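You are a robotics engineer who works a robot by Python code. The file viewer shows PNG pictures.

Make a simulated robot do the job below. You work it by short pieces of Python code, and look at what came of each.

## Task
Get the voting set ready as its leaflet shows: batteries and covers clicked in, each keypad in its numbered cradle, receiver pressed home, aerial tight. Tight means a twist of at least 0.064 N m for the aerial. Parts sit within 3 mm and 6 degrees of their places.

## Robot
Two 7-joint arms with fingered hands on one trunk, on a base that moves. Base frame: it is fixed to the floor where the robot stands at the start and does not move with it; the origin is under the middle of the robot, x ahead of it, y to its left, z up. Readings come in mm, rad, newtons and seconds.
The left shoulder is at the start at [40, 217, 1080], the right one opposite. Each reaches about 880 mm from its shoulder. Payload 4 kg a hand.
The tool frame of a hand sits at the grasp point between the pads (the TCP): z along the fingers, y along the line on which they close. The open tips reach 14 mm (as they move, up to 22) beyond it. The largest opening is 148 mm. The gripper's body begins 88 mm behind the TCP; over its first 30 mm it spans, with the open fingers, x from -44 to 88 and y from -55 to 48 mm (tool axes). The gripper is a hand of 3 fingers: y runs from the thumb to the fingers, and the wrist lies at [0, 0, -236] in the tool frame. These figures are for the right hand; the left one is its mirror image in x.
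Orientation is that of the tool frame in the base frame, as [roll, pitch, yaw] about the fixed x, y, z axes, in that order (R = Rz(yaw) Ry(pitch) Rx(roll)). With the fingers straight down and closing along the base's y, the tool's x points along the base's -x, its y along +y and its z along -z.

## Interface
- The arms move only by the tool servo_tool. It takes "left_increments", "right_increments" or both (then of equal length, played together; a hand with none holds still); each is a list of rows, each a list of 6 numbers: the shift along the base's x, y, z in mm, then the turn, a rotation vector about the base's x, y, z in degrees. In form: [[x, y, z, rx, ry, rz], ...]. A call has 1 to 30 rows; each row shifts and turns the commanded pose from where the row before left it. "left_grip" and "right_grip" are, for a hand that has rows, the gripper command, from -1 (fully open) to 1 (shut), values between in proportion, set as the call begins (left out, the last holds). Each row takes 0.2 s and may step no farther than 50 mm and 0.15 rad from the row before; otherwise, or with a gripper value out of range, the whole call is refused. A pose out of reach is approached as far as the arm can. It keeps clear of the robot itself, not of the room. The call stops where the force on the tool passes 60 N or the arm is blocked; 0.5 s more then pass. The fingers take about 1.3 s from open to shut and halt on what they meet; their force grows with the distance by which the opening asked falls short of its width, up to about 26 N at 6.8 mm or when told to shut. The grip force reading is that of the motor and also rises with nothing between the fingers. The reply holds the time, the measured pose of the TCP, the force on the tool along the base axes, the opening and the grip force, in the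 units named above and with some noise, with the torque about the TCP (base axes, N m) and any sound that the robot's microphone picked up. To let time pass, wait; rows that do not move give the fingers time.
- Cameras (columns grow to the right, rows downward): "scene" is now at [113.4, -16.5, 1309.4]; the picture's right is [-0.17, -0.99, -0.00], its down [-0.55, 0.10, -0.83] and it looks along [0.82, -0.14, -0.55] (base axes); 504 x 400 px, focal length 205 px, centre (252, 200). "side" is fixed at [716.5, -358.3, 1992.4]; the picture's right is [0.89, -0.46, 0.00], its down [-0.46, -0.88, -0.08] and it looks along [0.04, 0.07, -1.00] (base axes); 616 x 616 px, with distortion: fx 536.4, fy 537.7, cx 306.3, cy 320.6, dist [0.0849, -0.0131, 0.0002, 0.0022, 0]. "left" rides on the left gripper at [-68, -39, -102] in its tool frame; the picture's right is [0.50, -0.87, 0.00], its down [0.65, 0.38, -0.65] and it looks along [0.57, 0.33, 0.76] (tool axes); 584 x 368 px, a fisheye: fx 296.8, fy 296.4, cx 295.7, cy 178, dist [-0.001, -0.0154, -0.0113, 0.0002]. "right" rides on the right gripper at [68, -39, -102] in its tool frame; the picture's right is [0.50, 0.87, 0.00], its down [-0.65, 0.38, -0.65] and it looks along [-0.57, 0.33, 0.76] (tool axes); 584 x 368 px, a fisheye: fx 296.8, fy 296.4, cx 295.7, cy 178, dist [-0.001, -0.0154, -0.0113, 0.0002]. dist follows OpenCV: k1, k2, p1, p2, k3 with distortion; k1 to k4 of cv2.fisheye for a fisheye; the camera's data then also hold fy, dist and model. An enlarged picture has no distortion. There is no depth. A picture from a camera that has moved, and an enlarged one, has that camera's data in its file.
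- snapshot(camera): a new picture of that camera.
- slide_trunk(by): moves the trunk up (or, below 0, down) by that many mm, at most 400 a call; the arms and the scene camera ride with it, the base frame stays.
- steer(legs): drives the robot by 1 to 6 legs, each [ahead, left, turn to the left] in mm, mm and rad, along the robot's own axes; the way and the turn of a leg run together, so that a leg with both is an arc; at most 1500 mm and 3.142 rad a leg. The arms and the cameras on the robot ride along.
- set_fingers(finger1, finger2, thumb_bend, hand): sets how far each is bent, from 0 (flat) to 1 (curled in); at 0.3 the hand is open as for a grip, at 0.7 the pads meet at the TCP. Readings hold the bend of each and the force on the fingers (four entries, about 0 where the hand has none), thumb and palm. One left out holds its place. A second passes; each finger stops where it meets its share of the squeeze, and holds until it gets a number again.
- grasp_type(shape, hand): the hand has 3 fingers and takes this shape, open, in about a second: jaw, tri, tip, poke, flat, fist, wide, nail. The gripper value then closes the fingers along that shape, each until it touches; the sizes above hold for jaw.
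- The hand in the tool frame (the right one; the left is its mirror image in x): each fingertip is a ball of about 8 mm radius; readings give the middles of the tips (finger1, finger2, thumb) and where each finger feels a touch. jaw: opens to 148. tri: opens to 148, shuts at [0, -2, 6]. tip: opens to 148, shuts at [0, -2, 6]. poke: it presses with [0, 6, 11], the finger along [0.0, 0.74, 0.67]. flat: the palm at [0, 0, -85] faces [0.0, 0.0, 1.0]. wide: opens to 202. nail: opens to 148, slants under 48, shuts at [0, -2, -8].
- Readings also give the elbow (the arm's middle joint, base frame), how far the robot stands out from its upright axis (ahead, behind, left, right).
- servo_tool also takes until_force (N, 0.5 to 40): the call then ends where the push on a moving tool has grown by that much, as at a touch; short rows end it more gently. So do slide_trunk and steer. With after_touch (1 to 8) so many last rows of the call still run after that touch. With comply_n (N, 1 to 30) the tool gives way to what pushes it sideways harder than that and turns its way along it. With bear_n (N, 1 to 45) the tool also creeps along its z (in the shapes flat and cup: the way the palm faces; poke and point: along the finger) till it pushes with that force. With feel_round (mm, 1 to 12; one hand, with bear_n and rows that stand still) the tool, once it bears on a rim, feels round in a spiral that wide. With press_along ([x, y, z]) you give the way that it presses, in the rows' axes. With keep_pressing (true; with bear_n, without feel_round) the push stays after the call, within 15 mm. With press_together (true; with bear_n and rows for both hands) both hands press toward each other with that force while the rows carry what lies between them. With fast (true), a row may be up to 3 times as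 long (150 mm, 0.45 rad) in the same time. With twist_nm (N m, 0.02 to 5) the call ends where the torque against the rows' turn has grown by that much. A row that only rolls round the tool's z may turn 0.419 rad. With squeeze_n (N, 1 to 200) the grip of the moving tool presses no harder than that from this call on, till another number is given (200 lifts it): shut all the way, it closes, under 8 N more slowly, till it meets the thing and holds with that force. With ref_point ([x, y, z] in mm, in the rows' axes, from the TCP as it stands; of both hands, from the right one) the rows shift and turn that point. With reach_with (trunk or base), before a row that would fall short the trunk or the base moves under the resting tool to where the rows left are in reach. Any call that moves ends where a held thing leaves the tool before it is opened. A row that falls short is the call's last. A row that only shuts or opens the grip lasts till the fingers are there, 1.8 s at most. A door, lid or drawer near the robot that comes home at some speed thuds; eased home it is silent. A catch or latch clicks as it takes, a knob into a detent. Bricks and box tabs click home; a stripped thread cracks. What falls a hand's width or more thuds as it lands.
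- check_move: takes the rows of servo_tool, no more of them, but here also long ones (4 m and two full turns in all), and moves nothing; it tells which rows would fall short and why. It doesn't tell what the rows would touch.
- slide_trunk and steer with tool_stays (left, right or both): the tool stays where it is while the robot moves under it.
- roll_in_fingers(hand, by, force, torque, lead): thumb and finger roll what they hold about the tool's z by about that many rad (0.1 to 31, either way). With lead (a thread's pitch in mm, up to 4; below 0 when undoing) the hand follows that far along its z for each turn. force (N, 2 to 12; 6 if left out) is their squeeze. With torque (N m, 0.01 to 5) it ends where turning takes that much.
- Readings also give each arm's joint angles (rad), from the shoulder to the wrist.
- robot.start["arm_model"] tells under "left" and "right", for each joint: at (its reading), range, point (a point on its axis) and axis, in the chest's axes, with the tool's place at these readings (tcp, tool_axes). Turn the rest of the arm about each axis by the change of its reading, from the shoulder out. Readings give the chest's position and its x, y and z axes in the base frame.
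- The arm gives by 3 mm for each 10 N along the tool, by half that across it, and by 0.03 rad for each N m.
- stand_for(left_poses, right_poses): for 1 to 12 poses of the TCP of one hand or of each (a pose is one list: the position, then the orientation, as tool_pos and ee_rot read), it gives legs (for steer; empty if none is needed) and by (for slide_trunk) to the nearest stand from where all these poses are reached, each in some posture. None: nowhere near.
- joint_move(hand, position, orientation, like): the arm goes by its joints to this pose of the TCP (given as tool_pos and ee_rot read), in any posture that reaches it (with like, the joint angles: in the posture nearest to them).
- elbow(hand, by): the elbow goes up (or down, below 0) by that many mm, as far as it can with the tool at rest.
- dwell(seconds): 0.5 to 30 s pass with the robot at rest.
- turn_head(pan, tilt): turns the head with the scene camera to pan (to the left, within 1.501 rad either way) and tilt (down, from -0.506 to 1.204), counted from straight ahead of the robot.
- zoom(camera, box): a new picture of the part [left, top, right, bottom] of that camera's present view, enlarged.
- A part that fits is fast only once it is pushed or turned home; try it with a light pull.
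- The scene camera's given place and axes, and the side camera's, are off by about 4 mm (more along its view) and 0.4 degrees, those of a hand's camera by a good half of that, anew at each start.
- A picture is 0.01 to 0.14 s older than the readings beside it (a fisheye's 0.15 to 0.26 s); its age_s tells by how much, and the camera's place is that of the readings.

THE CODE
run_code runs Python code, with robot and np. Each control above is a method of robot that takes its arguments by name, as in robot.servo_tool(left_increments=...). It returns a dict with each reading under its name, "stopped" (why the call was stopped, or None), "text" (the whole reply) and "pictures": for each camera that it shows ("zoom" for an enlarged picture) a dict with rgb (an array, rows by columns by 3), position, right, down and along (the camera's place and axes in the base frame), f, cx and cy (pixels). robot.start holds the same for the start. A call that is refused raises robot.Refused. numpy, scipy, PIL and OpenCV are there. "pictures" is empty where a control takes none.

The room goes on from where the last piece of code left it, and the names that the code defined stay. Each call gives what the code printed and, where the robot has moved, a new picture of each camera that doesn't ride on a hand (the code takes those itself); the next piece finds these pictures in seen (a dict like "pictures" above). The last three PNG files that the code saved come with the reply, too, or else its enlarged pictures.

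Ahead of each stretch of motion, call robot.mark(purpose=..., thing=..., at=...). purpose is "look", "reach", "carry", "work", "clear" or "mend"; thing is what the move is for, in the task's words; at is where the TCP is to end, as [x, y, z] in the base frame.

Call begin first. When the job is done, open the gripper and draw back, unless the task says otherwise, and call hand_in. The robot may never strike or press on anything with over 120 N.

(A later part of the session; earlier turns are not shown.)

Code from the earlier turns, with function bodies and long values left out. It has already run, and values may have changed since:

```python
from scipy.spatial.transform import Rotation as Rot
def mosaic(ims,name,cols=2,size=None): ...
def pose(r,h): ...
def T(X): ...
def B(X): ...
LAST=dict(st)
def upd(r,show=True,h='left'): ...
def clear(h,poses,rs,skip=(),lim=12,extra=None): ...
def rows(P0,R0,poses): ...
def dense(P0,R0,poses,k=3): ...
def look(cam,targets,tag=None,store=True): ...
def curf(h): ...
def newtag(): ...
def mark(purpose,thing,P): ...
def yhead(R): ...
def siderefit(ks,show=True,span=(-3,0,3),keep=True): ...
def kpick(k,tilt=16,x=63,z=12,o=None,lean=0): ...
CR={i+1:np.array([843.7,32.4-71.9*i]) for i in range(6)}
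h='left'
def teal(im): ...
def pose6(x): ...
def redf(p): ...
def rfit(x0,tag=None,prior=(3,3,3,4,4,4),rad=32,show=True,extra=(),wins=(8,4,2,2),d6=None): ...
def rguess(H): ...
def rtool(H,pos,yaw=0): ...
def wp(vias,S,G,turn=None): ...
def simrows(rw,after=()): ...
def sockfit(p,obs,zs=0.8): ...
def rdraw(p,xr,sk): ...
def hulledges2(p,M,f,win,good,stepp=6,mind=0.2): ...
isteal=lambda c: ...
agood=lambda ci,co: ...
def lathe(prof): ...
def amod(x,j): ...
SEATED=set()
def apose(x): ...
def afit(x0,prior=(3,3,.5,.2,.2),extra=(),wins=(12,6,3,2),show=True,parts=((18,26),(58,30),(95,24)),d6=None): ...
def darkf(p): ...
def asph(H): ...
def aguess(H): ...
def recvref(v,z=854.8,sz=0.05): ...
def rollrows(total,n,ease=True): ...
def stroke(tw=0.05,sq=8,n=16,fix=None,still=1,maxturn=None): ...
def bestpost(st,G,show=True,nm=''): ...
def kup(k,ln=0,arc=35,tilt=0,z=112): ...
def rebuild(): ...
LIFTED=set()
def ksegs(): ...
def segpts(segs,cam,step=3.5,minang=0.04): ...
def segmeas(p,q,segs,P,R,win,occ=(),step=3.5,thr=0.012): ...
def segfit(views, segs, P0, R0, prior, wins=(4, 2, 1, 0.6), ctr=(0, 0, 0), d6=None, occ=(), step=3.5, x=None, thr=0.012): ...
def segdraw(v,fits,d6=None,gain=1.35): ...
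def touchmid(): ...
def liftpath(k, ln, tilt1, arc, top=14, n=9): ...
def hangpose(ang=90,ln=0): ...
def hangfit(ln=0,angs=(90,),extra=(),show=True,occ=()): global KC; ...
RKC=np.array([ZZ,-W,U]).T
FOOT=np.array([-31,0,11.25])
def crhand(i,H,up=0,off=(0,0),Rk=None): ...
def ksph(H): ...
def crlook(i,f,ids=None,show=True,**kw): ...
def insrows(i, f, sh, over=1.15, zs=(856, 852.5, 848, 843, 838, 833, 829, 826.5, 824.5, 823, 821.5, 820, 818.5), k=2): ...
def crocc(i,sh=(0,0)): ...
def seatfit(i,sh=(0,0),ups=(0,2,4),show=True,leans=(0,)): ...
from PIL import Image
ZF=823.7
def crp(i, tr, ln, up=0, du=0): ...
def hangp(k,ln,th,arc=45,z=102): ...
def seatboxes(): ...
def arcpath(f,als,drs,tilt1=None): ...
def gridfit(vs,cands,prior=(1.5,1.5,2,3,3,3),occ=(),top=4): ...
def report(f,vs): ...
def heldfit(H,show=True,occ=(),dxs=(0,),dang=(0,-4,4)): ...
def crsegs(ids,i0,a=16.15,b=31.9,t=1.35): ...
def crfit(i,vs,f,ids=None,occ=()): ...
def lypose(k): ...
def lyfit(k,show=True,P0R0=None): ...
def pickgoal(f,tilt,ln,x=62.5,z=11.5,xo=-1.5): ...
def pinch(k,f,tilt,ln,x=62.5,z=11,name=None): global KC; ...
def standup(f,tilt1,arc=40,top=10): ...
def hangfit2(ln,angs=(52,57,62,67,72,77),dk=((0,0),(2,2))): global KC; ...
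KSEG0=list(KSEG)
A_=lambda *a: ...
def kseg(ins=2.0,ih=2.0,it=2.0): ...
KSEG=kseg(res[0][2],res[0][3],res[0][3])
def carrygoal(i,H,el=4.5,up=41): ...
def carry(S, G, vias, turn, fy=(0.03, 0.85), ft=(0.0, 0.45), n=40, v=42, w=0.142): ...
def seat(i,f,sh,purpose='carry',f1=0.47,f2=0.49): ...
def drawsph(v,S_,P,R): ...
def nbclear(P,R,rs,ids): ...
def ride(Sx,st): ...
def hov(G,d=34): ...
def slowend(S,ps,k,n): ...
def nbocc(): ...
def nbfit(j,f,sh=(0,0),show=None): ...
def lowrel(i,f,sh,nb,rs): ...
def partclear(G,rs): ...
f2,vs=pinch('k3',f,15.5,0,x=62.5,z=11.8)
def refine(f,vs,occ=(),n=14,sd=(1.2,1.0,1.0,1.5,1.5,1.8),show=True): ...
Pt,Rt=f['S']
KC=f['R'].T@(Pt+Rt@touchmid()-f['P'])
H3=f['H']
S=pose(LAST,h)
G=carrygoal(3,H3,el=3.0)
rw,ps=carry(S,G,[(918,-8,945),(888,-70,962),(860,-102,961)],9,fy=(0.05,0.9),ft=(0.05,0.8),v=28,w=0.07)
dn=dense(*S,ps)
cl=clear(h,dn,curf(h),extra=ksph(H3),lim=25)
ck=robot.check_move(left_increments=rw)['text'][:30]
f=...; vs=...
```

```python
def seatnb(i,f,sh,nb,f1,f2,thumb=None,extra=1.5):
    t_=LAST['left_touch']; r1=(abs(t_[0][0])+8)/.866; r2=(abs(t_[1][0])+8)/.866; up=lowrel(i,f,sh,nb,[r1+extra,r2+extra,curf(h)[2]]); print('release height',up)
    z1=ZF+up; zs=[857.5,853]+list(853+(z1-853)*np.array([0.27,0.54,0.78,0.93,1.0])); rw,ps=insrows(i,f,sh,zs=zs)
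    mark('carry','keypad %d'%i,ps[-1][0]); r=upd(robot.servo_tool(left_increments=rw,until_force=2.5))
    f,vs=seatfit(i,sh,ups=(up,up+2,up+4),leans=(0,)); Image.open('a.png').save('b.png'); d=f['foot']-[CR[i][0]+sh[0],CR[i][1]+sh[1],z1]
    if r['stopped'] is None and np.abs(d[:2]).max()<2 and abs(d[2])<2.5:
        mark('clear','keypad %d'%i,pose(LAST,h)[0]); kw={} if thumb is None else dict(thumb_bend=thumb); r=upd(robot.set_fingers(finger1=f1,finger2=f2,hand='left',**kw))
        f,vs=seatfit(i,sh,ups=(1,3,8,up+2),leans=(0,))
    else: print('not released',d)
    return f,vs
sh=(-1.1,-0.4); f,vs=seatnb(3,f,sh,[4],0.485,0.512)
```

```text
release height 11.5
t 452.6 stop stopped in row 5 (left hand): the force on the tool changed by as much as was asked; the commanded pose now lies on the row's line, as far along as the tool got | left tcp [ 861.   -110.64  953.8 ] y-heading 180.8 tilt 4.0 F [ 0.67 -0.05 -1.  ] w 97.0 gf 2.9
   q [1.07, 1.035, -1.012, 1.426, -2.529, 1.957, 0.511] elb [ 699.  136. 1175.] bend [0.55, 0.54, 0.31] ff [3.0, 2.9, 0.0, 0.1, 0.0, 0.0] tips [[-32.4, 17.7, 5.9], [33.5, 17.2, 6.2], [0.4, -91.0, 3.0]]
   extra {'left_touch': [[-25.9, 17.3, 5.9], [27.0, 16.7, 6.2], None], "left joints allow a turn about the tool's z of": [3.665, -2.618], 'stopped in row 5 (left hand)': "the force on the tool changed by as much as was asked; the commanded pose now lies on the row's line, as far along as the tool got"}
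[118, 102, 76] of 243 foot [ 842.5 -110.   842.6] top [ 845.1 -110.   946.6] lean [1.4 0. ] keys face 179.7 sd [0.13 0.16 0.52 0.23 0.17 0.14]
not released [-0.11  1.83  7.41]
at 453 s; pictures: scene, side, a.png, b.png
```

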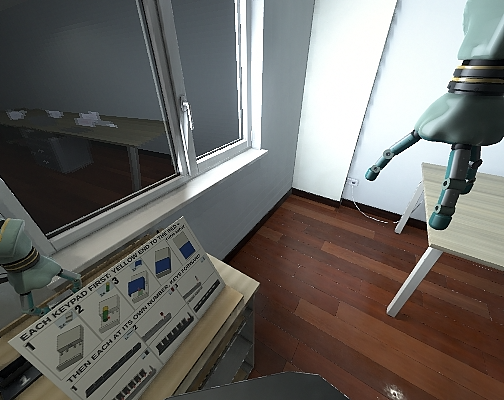

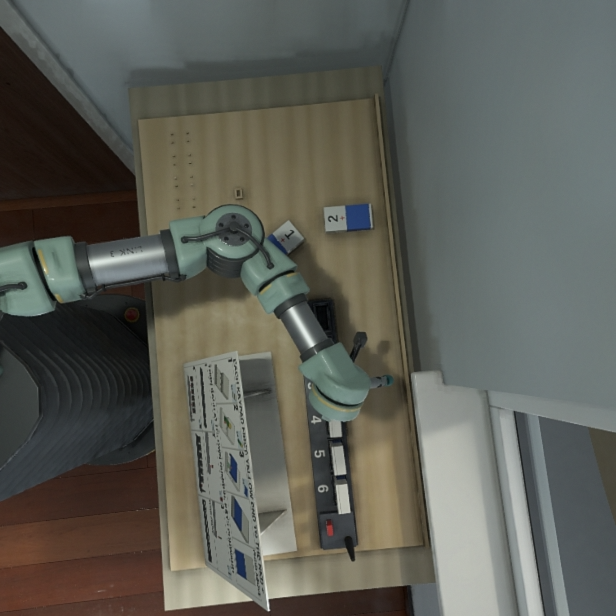

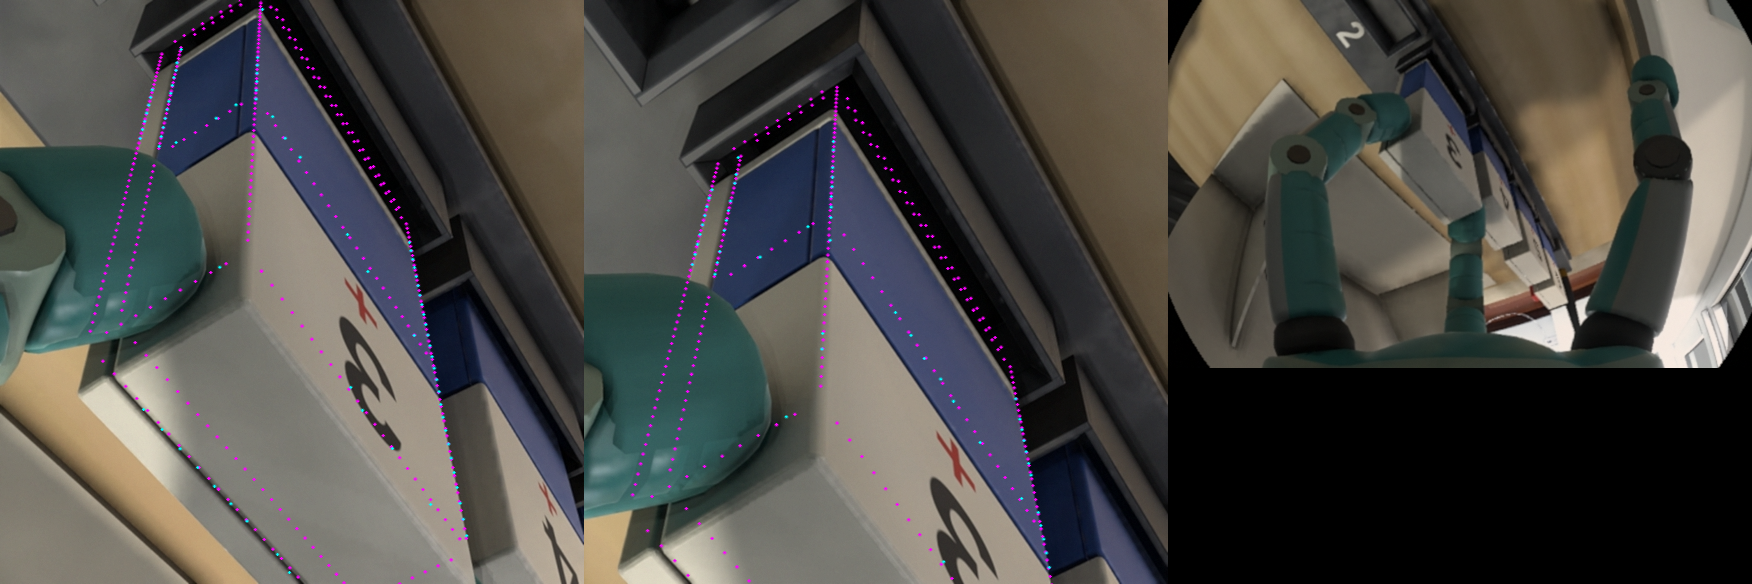

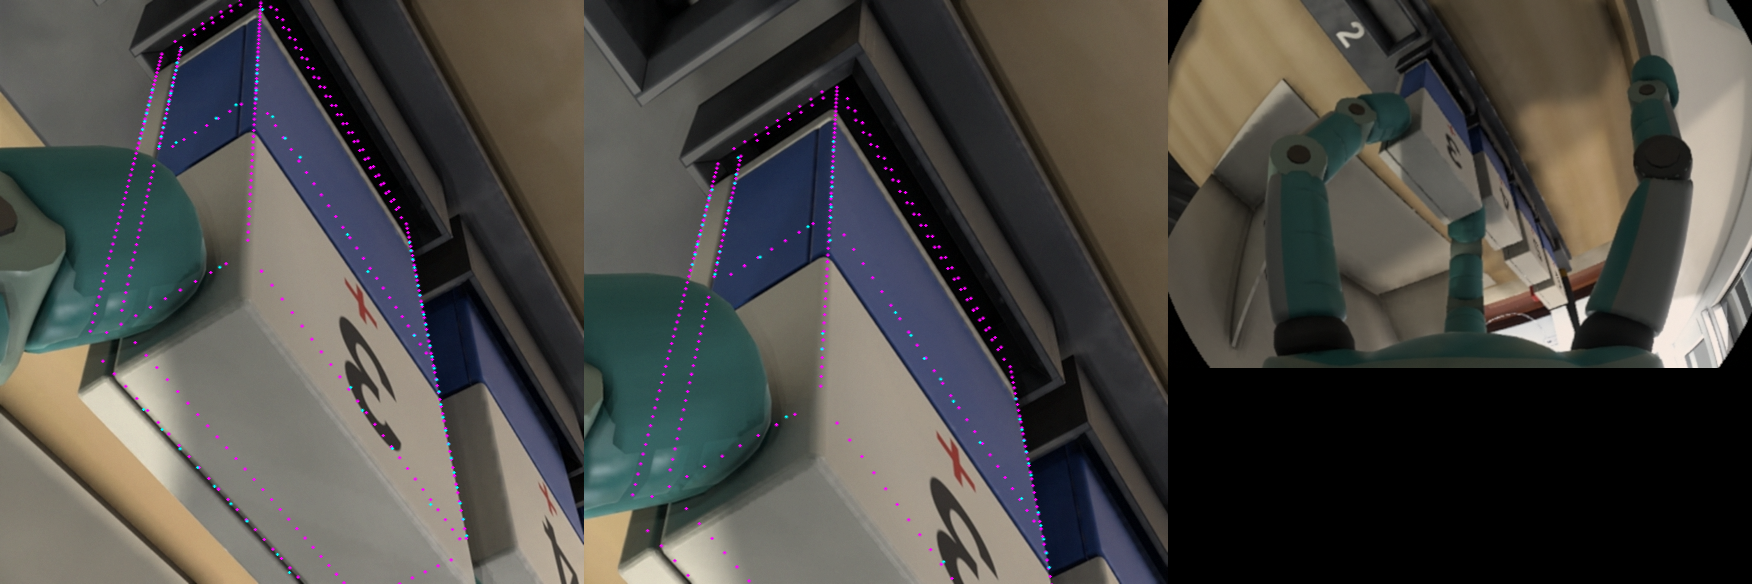

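```python
f,vs=heldfit(H3,dxs=(0,2,-2),dang=(0,3,6),occ=nbocc(),show=False); f=refine(f,vs,occ=nbocc(),n=10); g,cv_=crlook(3,f)
vz,full=look(h,[('c1',(843,CR[3][1]+27,849),16),('c2',(855,CR[3][1]-27,849),16)],newtag()); mosaic([np.clip((v_['rgb']/255.)**0.7*300,0,255).astype(np.uint8) for v_ in vz],'c.png',cols=2)
```

```text
[(171, 304), (181, 304), (176, 304), (155, 305)]
n 181 of 304 foot [ 842.2 -110.5  852. ] lean (u,w) deg [ 1.4 -0.4] keys face 180.3 contacts [array([ 62. , -26.8,  11. ]), array([63. , 26.1, 12. ])]
[(160, 303), (173, 304), (183, 304), (169, 304), (178, 305), (165, 304)]
n 183 of 304 foot [ 842.3 -110.5  852.2] lean (u,w) deg [ 1.4 -0.3] keys face 180.2 contacts [array([ 61.8, -26.7,  10.9]), array([62.7, 26.2, 12. ])]
cradle 3 [(np.float64(0.94), [0.9, 1.0, 0.3, 0.1]), (np.float64(0.94), [1.0, 1.0, 0.5, 0.1]), (np.float64(0.88), [0.8, 0.1, -0.5, 0.2]), (np.float64(0.88), [0.9, 0.2, -0.1, 0.2])]
at 453 s; pictures: a.png, b.png, c.png
```

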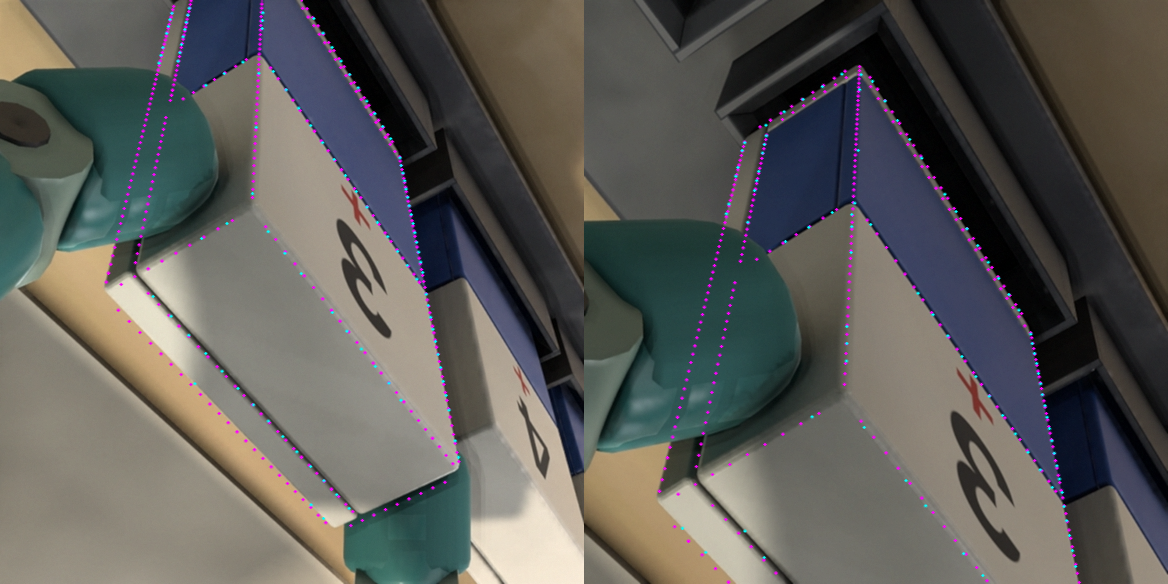

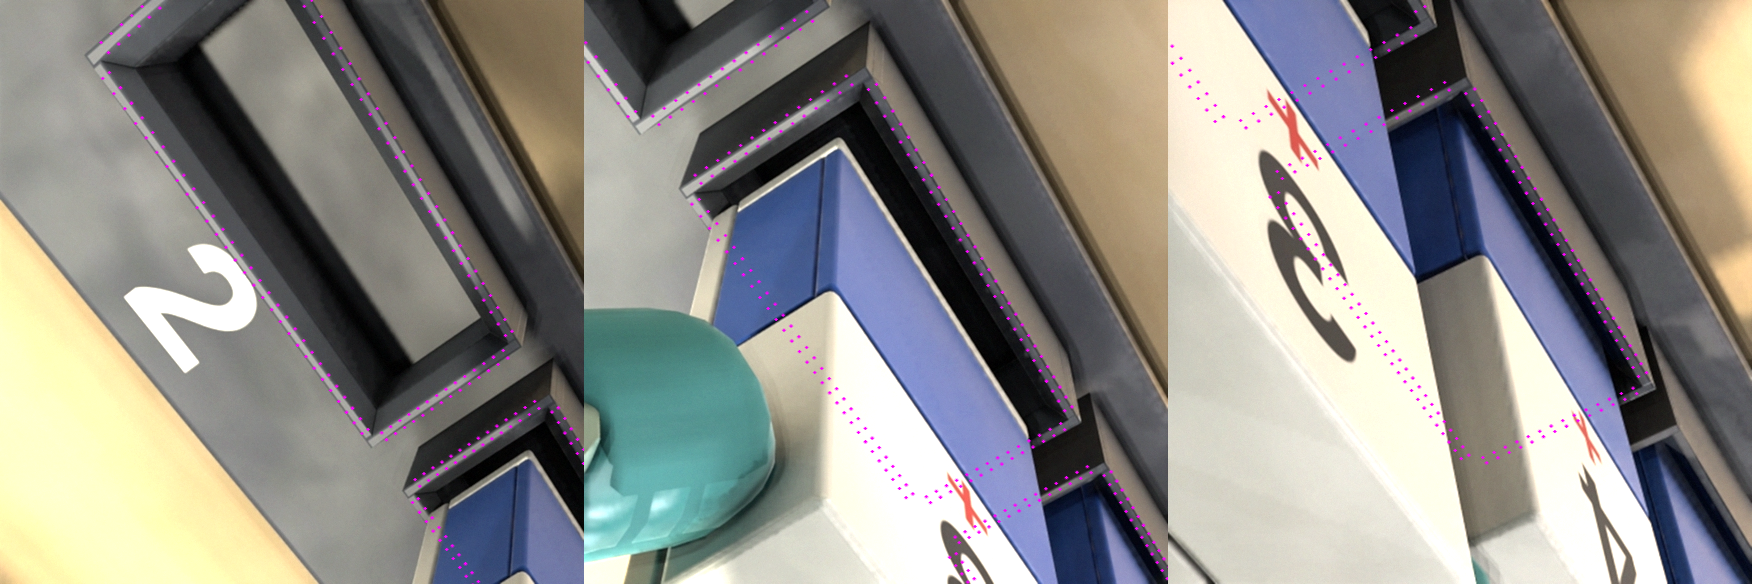

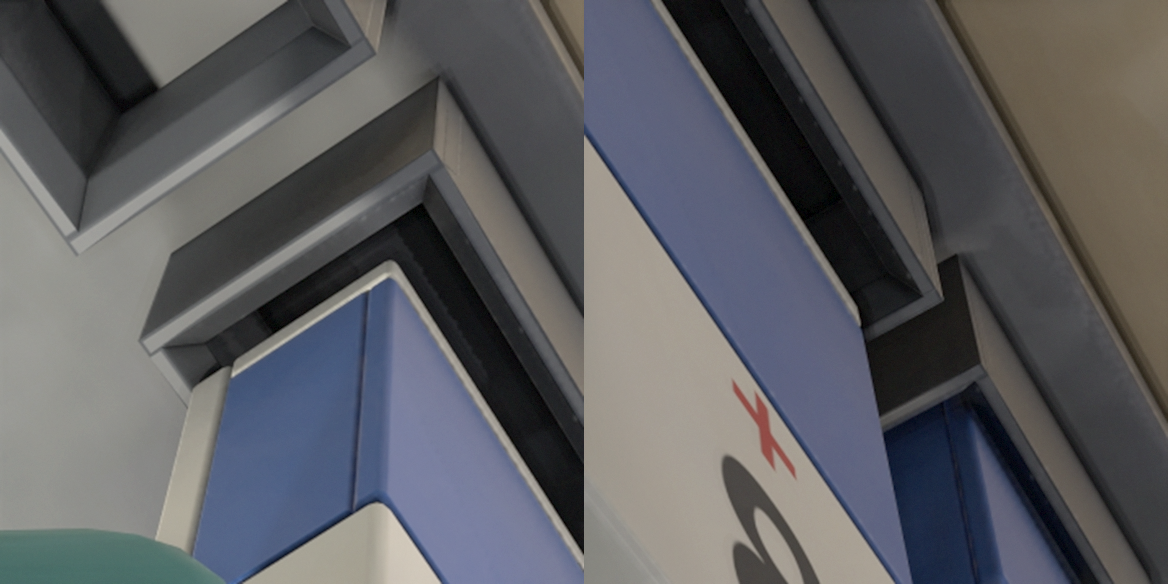

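```python
sh=(0.9,0.9); Pt,Rt=f['S']; KC=f['R'].T@(Pt+Rt@touchmid()-f['P'])
t_=LAST['left_touch']; r1=(abs(t_[0][0])+8)/.866; r2=(abs(t_[1][0])+8)/.866; up=lowrel(3,f,sh,[4],[r1+1.5,r2+1.5,curf(h)[2]]); z1=ZF+up; print(up)
rw,ps=insrows(3,f,sh,zs=[851.6,850.3,847.5,844.5,841.5,z1+1.5,z1]); print(np.round(rw,1).tolist())
mark('carry','keypad 3',ps[-1][0]); r=upd(robot.servo_tool(left_increments=rw,until_force=3.0))
H3=f['H']; f,vs=heldfit(H3,dxs=(0,-2),dang=(0,-2,2),occ=nbocc()+crocc(3,sh),show=False); f=refine(f,vs,occ=nbocc()+crocc(3,sh),n=8)
```

```text
13.0
[[-0.0, 0.3, -0.3, -0.6, -0.9, -0.1], [-0.0, 0.2, -1.1, -0.3, -0.5, -0.1], [0.0, 0.0, -2.8, 0.0, 0.0, 0.0], [0.0, 0.0, -3.0, 0.0, 0.0, 0.0], [0.0, 0.0, -3.0, 0.0, 0.0, 0.0], [0.0, 0.0, -3.3, 0.0, 0.0, 0.0], [0.0, 0.0, -1.5, 0.0, 0.0, 0.0]]
t 454.4 stop None | left tcp [ 860.89 -109.29  938.9 ] y-heading 180.8 tilt 5.7 F [-1.06  0.22 -1.1 ] w 97.0 gf 2.7
   q [1.018, 1.04, -0.991, 1.456, -2.534, 1.895, 0.56] elb [ 696.  145. 1168.] bend [0.55, 0.54, 0.31] ff [3.0, 2.9, 0.1, 0.0, 0.1, 0.0] tips [[-32.4, 17.7, 5.9], [33.5, 17.2, 6.2], [0.4, -91.0, 3.0]]
   extra {'left_touch': [[-26.0, 17.3, 7.7], [28.3, 16.6, 5.4], None], "left joints allow a turn about the tool's z of": [3.84, -2.618]}
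[(126, 231), (143, 231), (137, 231), (134, 229)]
n 143 of 231 foot [ 844.6 -111.2  836.8] lean (u,w) deg [-0.3  0.2] keys face 180.3 contacts [array([ 60.1, -26.8,  11.2]), array([63.8, 27.5, 12.1])]
[(143, 231), (129, 231), (132, 231), (132, 231), (132, 227), (135, 231)]
n 143 of 231 foot [ 844.6 -111.2  836.7] lean (u,w) deg [-0.3  0.2] keys face 180.2 contacts [array([ 60.2, -26.8,  11.2]), array([63.9, 27.4, 12.2])]
at 454 s; pictures: scene, side, a.png
```

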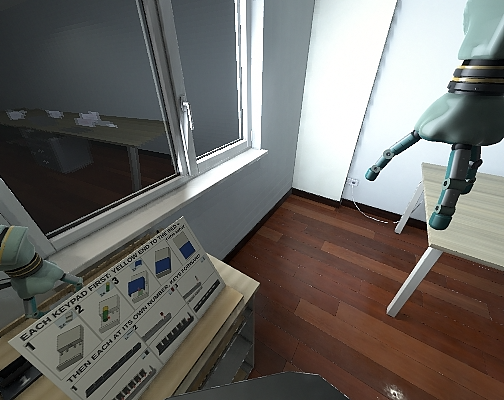

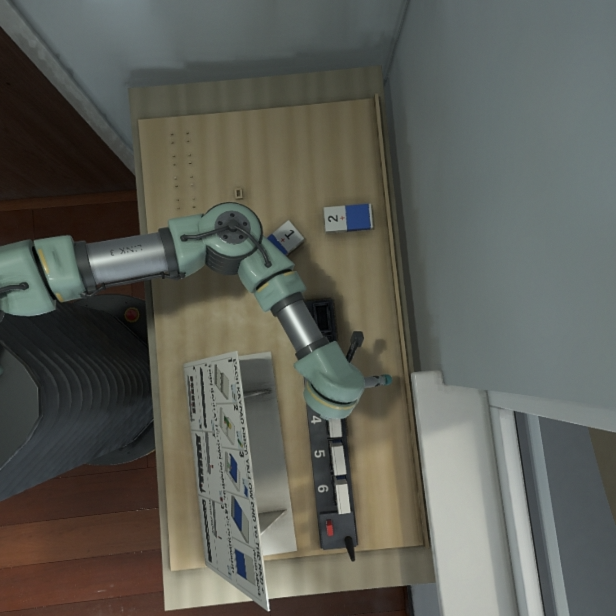

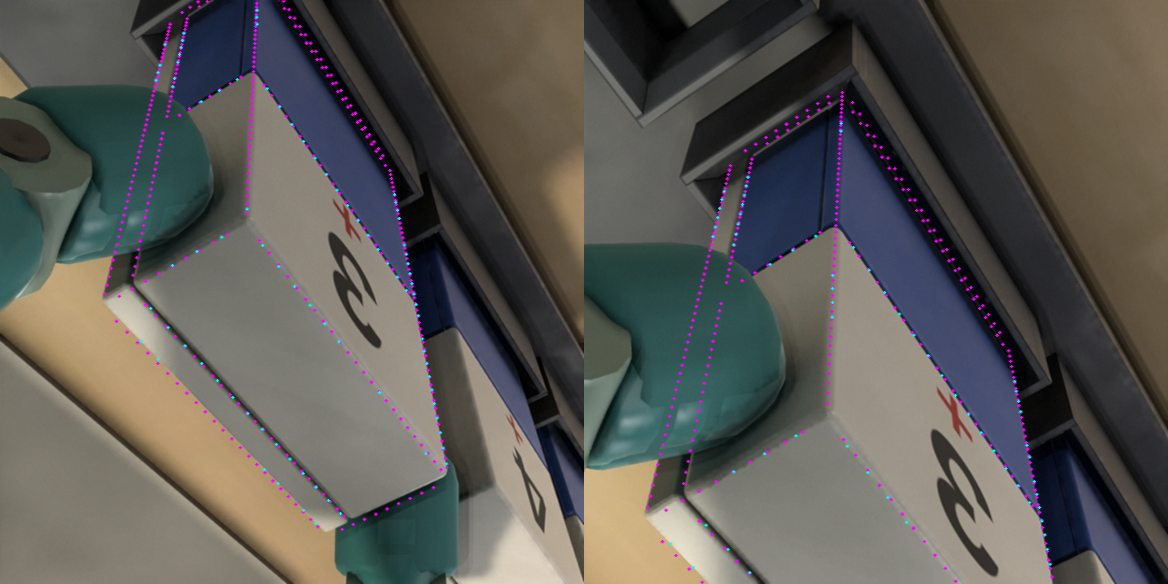

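```python
mark('clear','keypad 3',pose(LAST,h)[0]); r=upd(robot.set_fingers(finger1=0.475,finger2=0.505,hand='left'))
f,vs=seatfit(3,sh,ups=(1,3,8,14),leans=(0,))
```

```text
t 455.2 stop None | left tcp [ 860.83 -109.42  938.4 ] y-heading 180.8 tilt 5.7 F [0.13 0.48 0.7 ] w 107.8 gf 0.2
   q [1.016, 1.04, -0.991, 1.456, -2.534, 1.894, 0.56] elb [ 696.  145. 1168.] bend [0.47, 0.5, 0.3] ff [0.0, 0.2, 0.0, 0.0, 0.1, 0.0] tips [[-43.3, 24.2, 7.4], [39.2, 21.7, 6.0], [0.4, -91.0, 3.0]]
   extra {'left_mean force': [0.03, -0.12, -0.18], 'left_touch': [None, [47.1, 22.0, 8.9], None], 'right_mean force': [-0.08, 0.11, -0.15]}
[176, 173, 185, 191] of 275 foot [ 844.5 -111.7  828.1] top [ 845.8 -111.3  932.1] lean [0.7 0.2] keys face 179.8 sd [0.13 0.17 0.51 0.19 0.18 0.14]
at 455 s; pictures: scene, side, a.png
```

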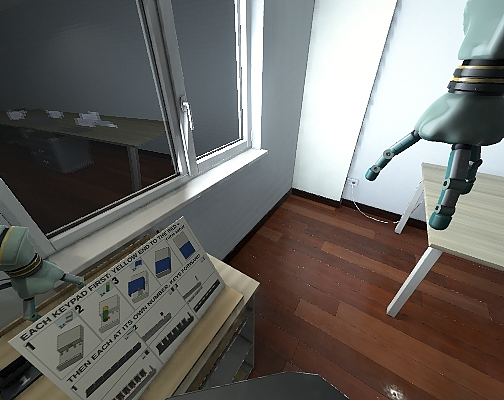

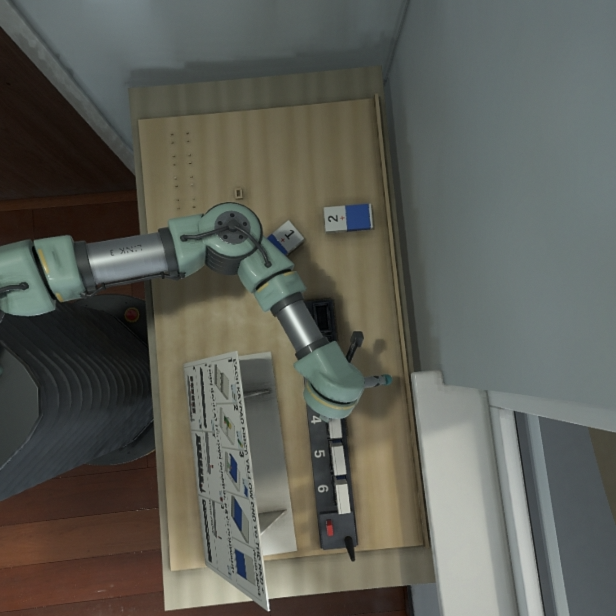

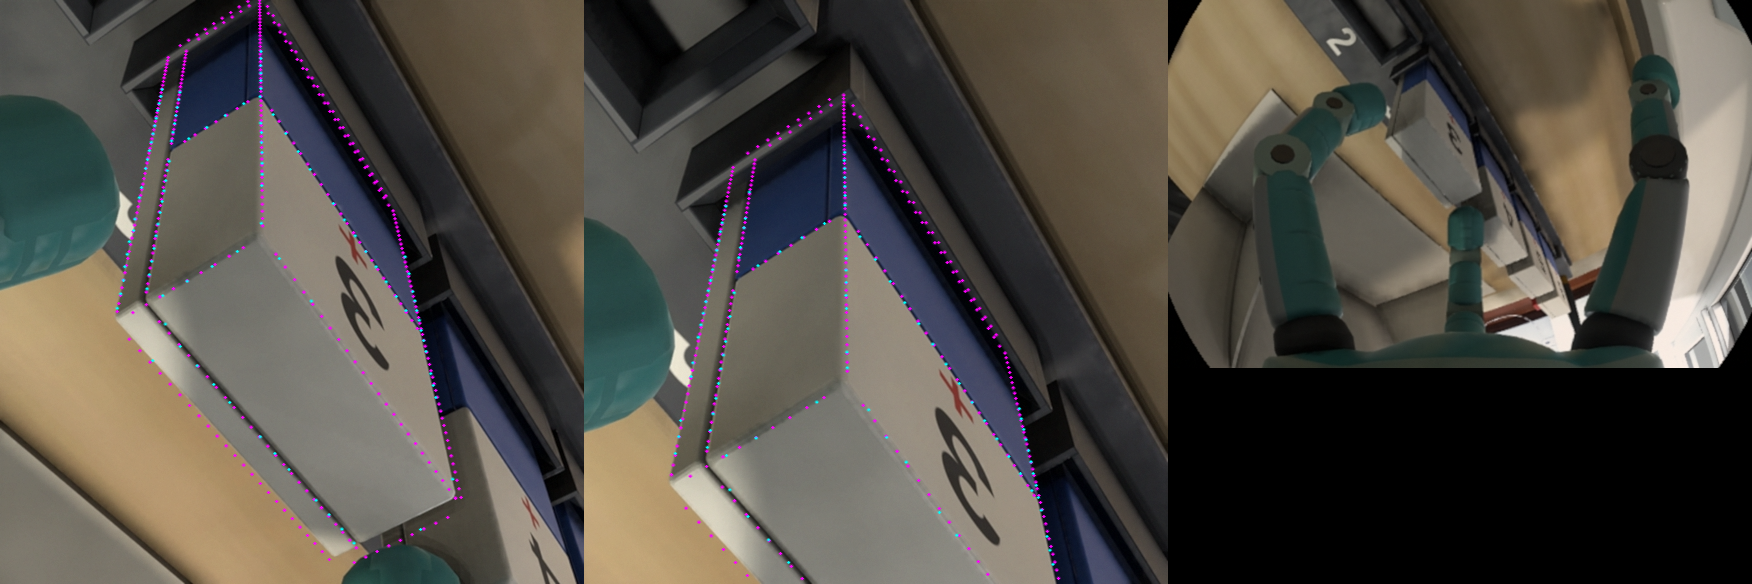

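```python
for z0 in (823.5,825.5,828):
    P0=B([844.5,-111.5,z0])-RKC@FOOT; g=segfit(vs,KSEG,P0,RKC,(1.5,1.5,0.05,1,1,1),ctr=(-10,0,11),wins=(1.2,0.8,0.6),occ=crocc(3,sh)+nbocc()); print(z0,g['n'],g['vis'],T(g['P']+g['R']@FOOT))
    if z0==823.5: mosaic([segdraw(v_,[(KSEG,g)]) for v_ in vs],'b.png',cols=2)
SEATED.append(3) if isinstance(SEATED,list) else SEATED.add(3)
LIFTED.discard('k3'); rebuild(); seatboxes()
S=pose(LAST,h); ps1=[(S[0]+B([0,1.5,9]),S[1]),(S[0]+B([1,5,26]),S[1]),(S[0]+B([3,16,38]),S[1])]
mark('clear','keypad 3',ps1[-1][0]); r=upd(robot.servo_tool(left_increments=rows(*S,ps1)))
def rowview(ids,sh=(0,0),nm='a.png',rad=40):
    vz,full=look(h,[('t%d'%j,(CR[j][0],CR[j][1],905),rad) for j in ids],newtag())
    fits=[(KSEG0,dict(P=B([CR[j][0]+sh[0],CR[j][1]+sh[1],ZF])-RKC@FOOT,R=RKC)) for j in ids]
    mosaic([segdraw(v_,fits) for v_ in vz],nm,cols=3); return vz
g,cv_=crlook(2,None,ids=[1,2,3],show=False); vz=rowview([3,4,5],g['sh'][:2])
```

```text
823.5 156 269 [ 844.19 -112.18  823.51]
825.5 183 275 [ 844.7  -111.75  825.5 ]
828 184 275 [ 844.6  -111.6   827.99]
t 456.4 stop None | left tcp [864.11 -92.9  975.1 ] y-heading 180.8 tilt 5.7 F [ 0.83  0.87 -0.2 ] w 108.8 gf 0.0
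   q [1.089, 1.096, -1.005, 1.491, -2.519, 1.97, 0.51] elb [ 699.  155. 1188.] bend [0.47, 0.5, 0.3] ff [0.0, 0.0, 0.0, 0.0, 0.1, 0.0] tips [[-43.5, 24.5, 6.1], [39.2, 21.7, 6.0], [-0.8, -91.5, 2.5]]
   extra {"left joints allow a turn about the tool's z of": [3.665, -2.618]}
not in view cr1
cradle 2 [(np.float64(0.94), [0.0, 2.7, 0.4, 0.1]), (np.float64(0.94), [0.0, 2.7, 0.4, 0.1]), (np.float64(0.84), [-0.1, 1.4, -0.3, 0.1]), (np.float64(0.77), [-0.0, 0.0, 0.0, 0.2])]
at 456 s; pictures: scene, side, b.png, a.png
```

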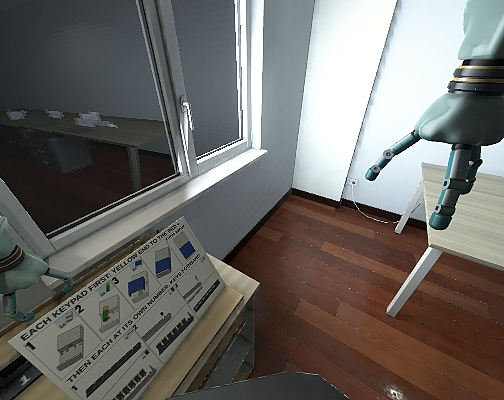

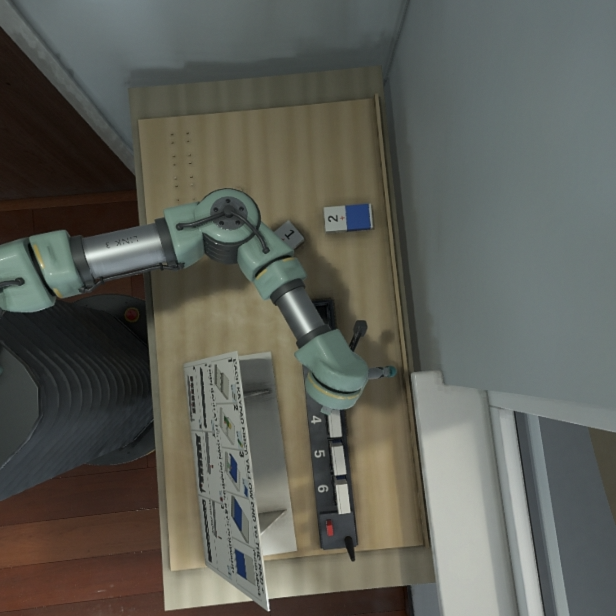

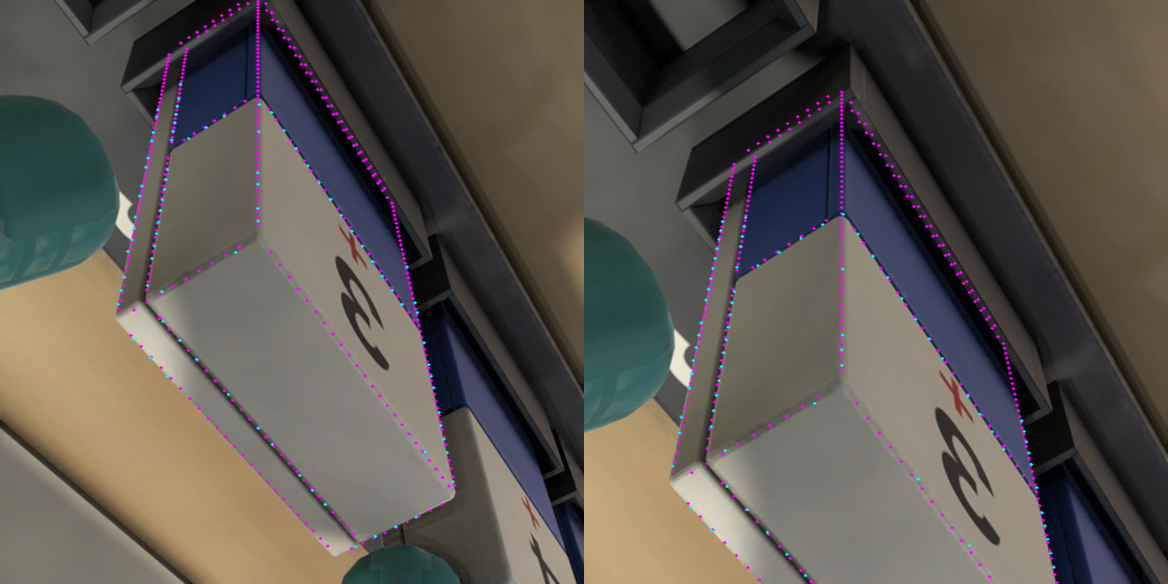

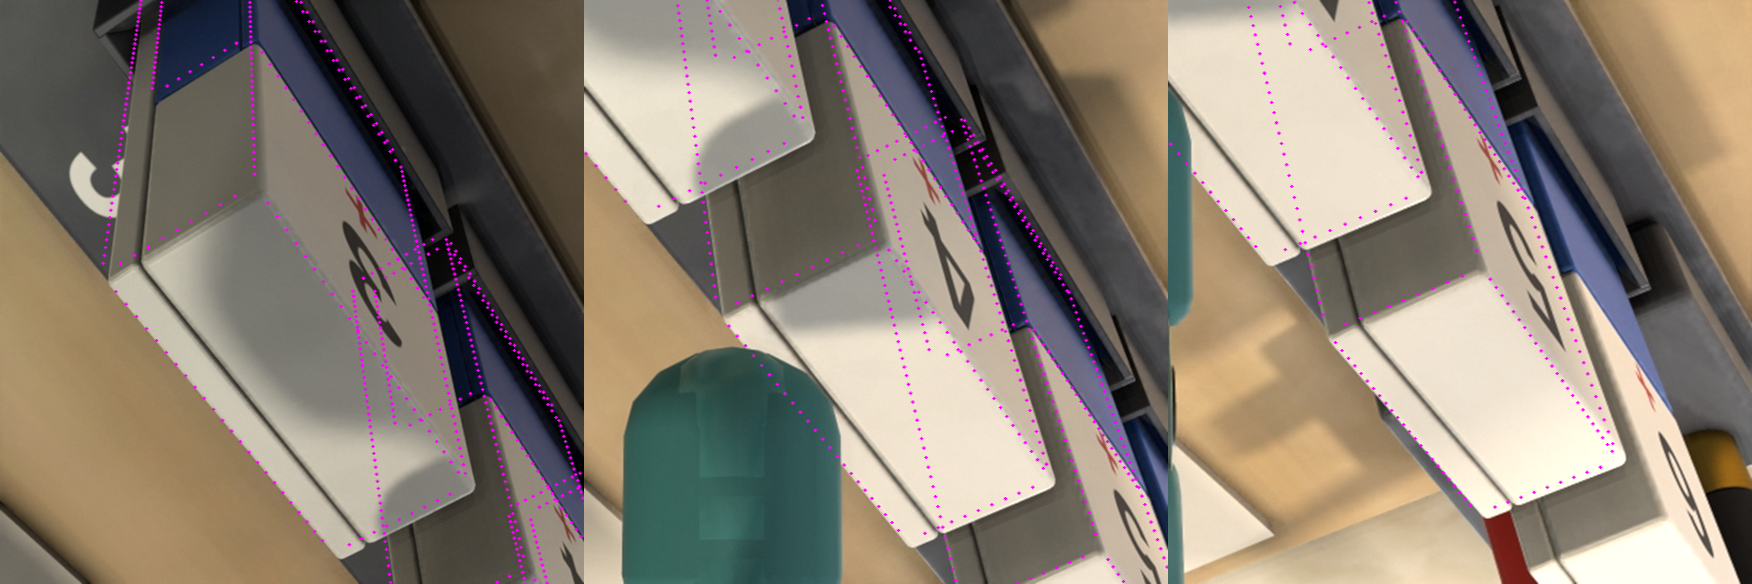

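```python
siderefit(['k2'],show=False)
Gp=kpick('k2',20,x=64,z=11); G=hov(Gp,35); S=pose(LAST,h)
rw,ps=carry(S,G,[(858,20,962),(874,170,905)],0,fy=(0.0,0.9),ft=(0.05,0.9),v=42)
dn=dense(*S,ps); cl=clear(h,dn,curf(h),lim=30); ck=robot.check_move(left_increments=rw)['text'][:30]; print(cl,ck,clear(h,[Gp],curf(h),lim=25)); simrows(rw,after=[(Gp,[],None),(hangp('k2',0,21,arc=30),[],None),(crp(2,4,0,up=38),[(890,80,960)],None)])
if min(v_[0] for v_ in cl.values())>10 and ck.startswith('every'):
    mark('reach','keypad 2',Gp[0]); r=upd(robot.servo_tool(left_increments=rw)); f,vs=lyfit('k2')
```

```text
k2 [943.53 246.25 179.03] moved [-0.01 -0.03 -0.03] 39
11 rows, max step 39 mm 0.033 rad
{'k2h': (17.7, 32, 10), 'k2all': (17.7, 32, 10)} every row is in reach
left fin {'table': (1.4, 0, 0), 'k2h': (2.8, 0, 11), 'k2e': (22.9, 0, 20), 'k2f': (24.4, 0, 20), 'k2all': (2.8, 0, 11)}
  sim [ 0.5   1.68 -1.28  1.43 -1.78  0.62  0.57] e0 lf162 mg0.35 ew323 [ 617.  322. 1275.]
   0      [ 0.47  1.61 -1.32  1.36 -1.78  0.55  0.59] e0 lf306 mg0.92 sp0.04 [ 624.  313. 1251.]
   1      [ 0.56  1.71 -1.17  1.38 -1.75  0.8   0.38] e0 lf309 mg0.86 sp0.07 [ 613.  325. 1288.]
   2      [ 0.98  1.17 -0.92  1.48 -2.5   1.97  0.42] e0 lf170 mg0.36 sp0.11 [ 685.  189. 1186.]
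t 459.1 stop None | left tcp [893.4  247.38 871.4 ] y-heading 179.0 tilt 19.6 F [ 0.09 -0.5   0.2 ] w 108.7 gf 0.0
   q [0.506, 1.696, -1.307, 1.456, -1.775, 0.595, 0.583] elb [ 618.  322. 1282.] bend [0.47, 0.5, 0.3] ff [0.0, 0.0, 0.0, 0.1, 0.1, 0.1] tips [[-43.5, 24.5, 6.1], [39.2, 21.7, 6.0], [-0.8, -91.5, 2.5]]
   extra {"left joints allow a turn about the tool's z of": [3.491, -2.443]}
k2 [81, 136, 133, 82, 138, 136, 76, 104, 81] of 183 shift [-0.8  1.8 -0.3] heading 178.9 sd [0.07 0.07 0.18 0.17 0.19 0.09]
at 459 s; pictures: scene, side, a.png
```

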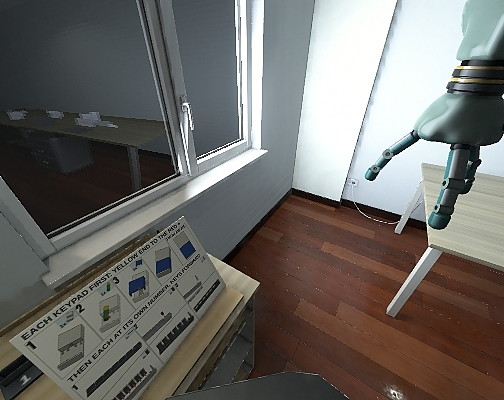

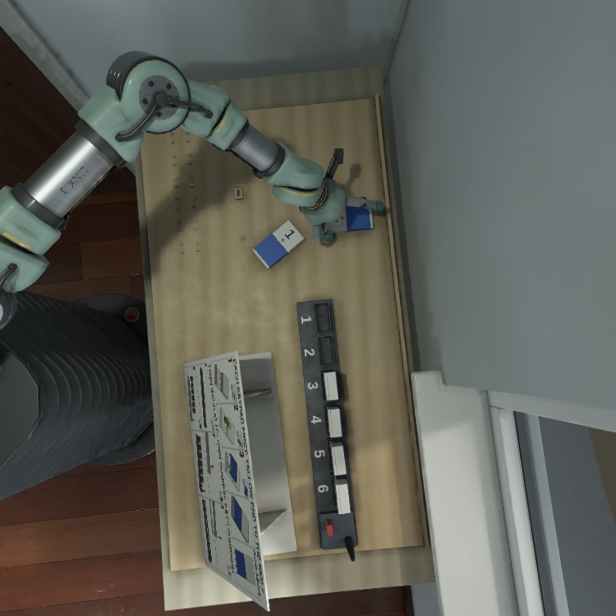

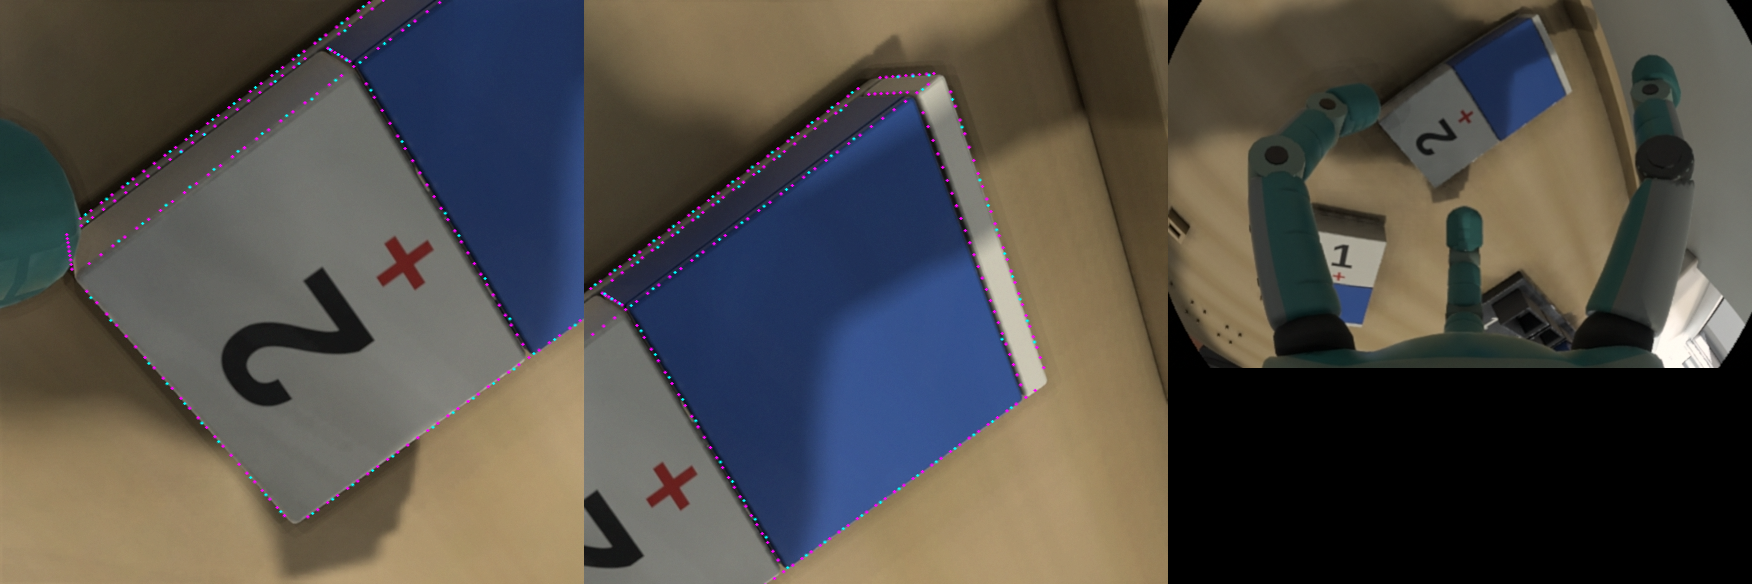

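```python
f2,vs=pinch('k2',f,19.5,0,x=64,z=12.3)
```

```text
t 460.9 stop None | left tcp [894.35 246.9  838.3 ] y-heading 179.0 tilt 19.6 F [-0.59  0.41  0.3 ] w 108.7 gf 0.0
   q [0.48, 1.628, -1.333, 1.389, -1.775, 0.536, 0.609] elb [ 625.  315. 1261.] bend [0.47, 0.5, 0.3] ff [0.0, 0.1, 0.0, 0.0, 0.1, 0.1] tips [[-43.5, 24.5, 6.1], [39.2, 21.7, 6.0], [-0.8, -91.5, 2.5]]
   extra {"left joints allow a turn about the tool's z of": [3.491, -2.443]}
t 462.3 stop None | left tcp [894.13 246.92 838.2 ] y-heading 178.9 tilt 19.6 F [ 0.26 -0.11  0.6 ] w 100.5 gf 4.8
   q [0.48, 1.628, -1.333, 1.389, -1.777, 0.536, 0.609] elb [ 625.  315. 1261.] bend [0.52, 0.56, 0.3] ff [4.6, 4.7, 0.0, 0.0, 0.1, 0.0] tips [[-36.0, 17.7, 6.4], [30.4, 16.6, 5.7], [-0.8, -91.5, 2.5]]
   extra {'left_mean force': [0.0, 0.01, 0.23], 'left_touch': [[-29.3, 18.2, 6.8], [23.7, 16.2, 6.1], None], 'right_mean force': [0.1, 0.12, -0.11]}
k2 [47, 79, 71, 61, 128, 53, 106, 118, 128] of 175 shift [2.5 0.4 1.3] heading 178.3 sd [0.06 0.08 0.15 0.18 0.16 0.1 ]
n 128 of 175 foot [976.3 247.6 823.8] lean (u,w) deg [-88.2   1.7] keys face 225.1 contacts [array([ 66.2, -26.2,  11.6]), array([63.9, 26.7, 12.3])]
KC [65.05  0.25 11.96]
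at 462 s; pictures: scene, side, a.png
```

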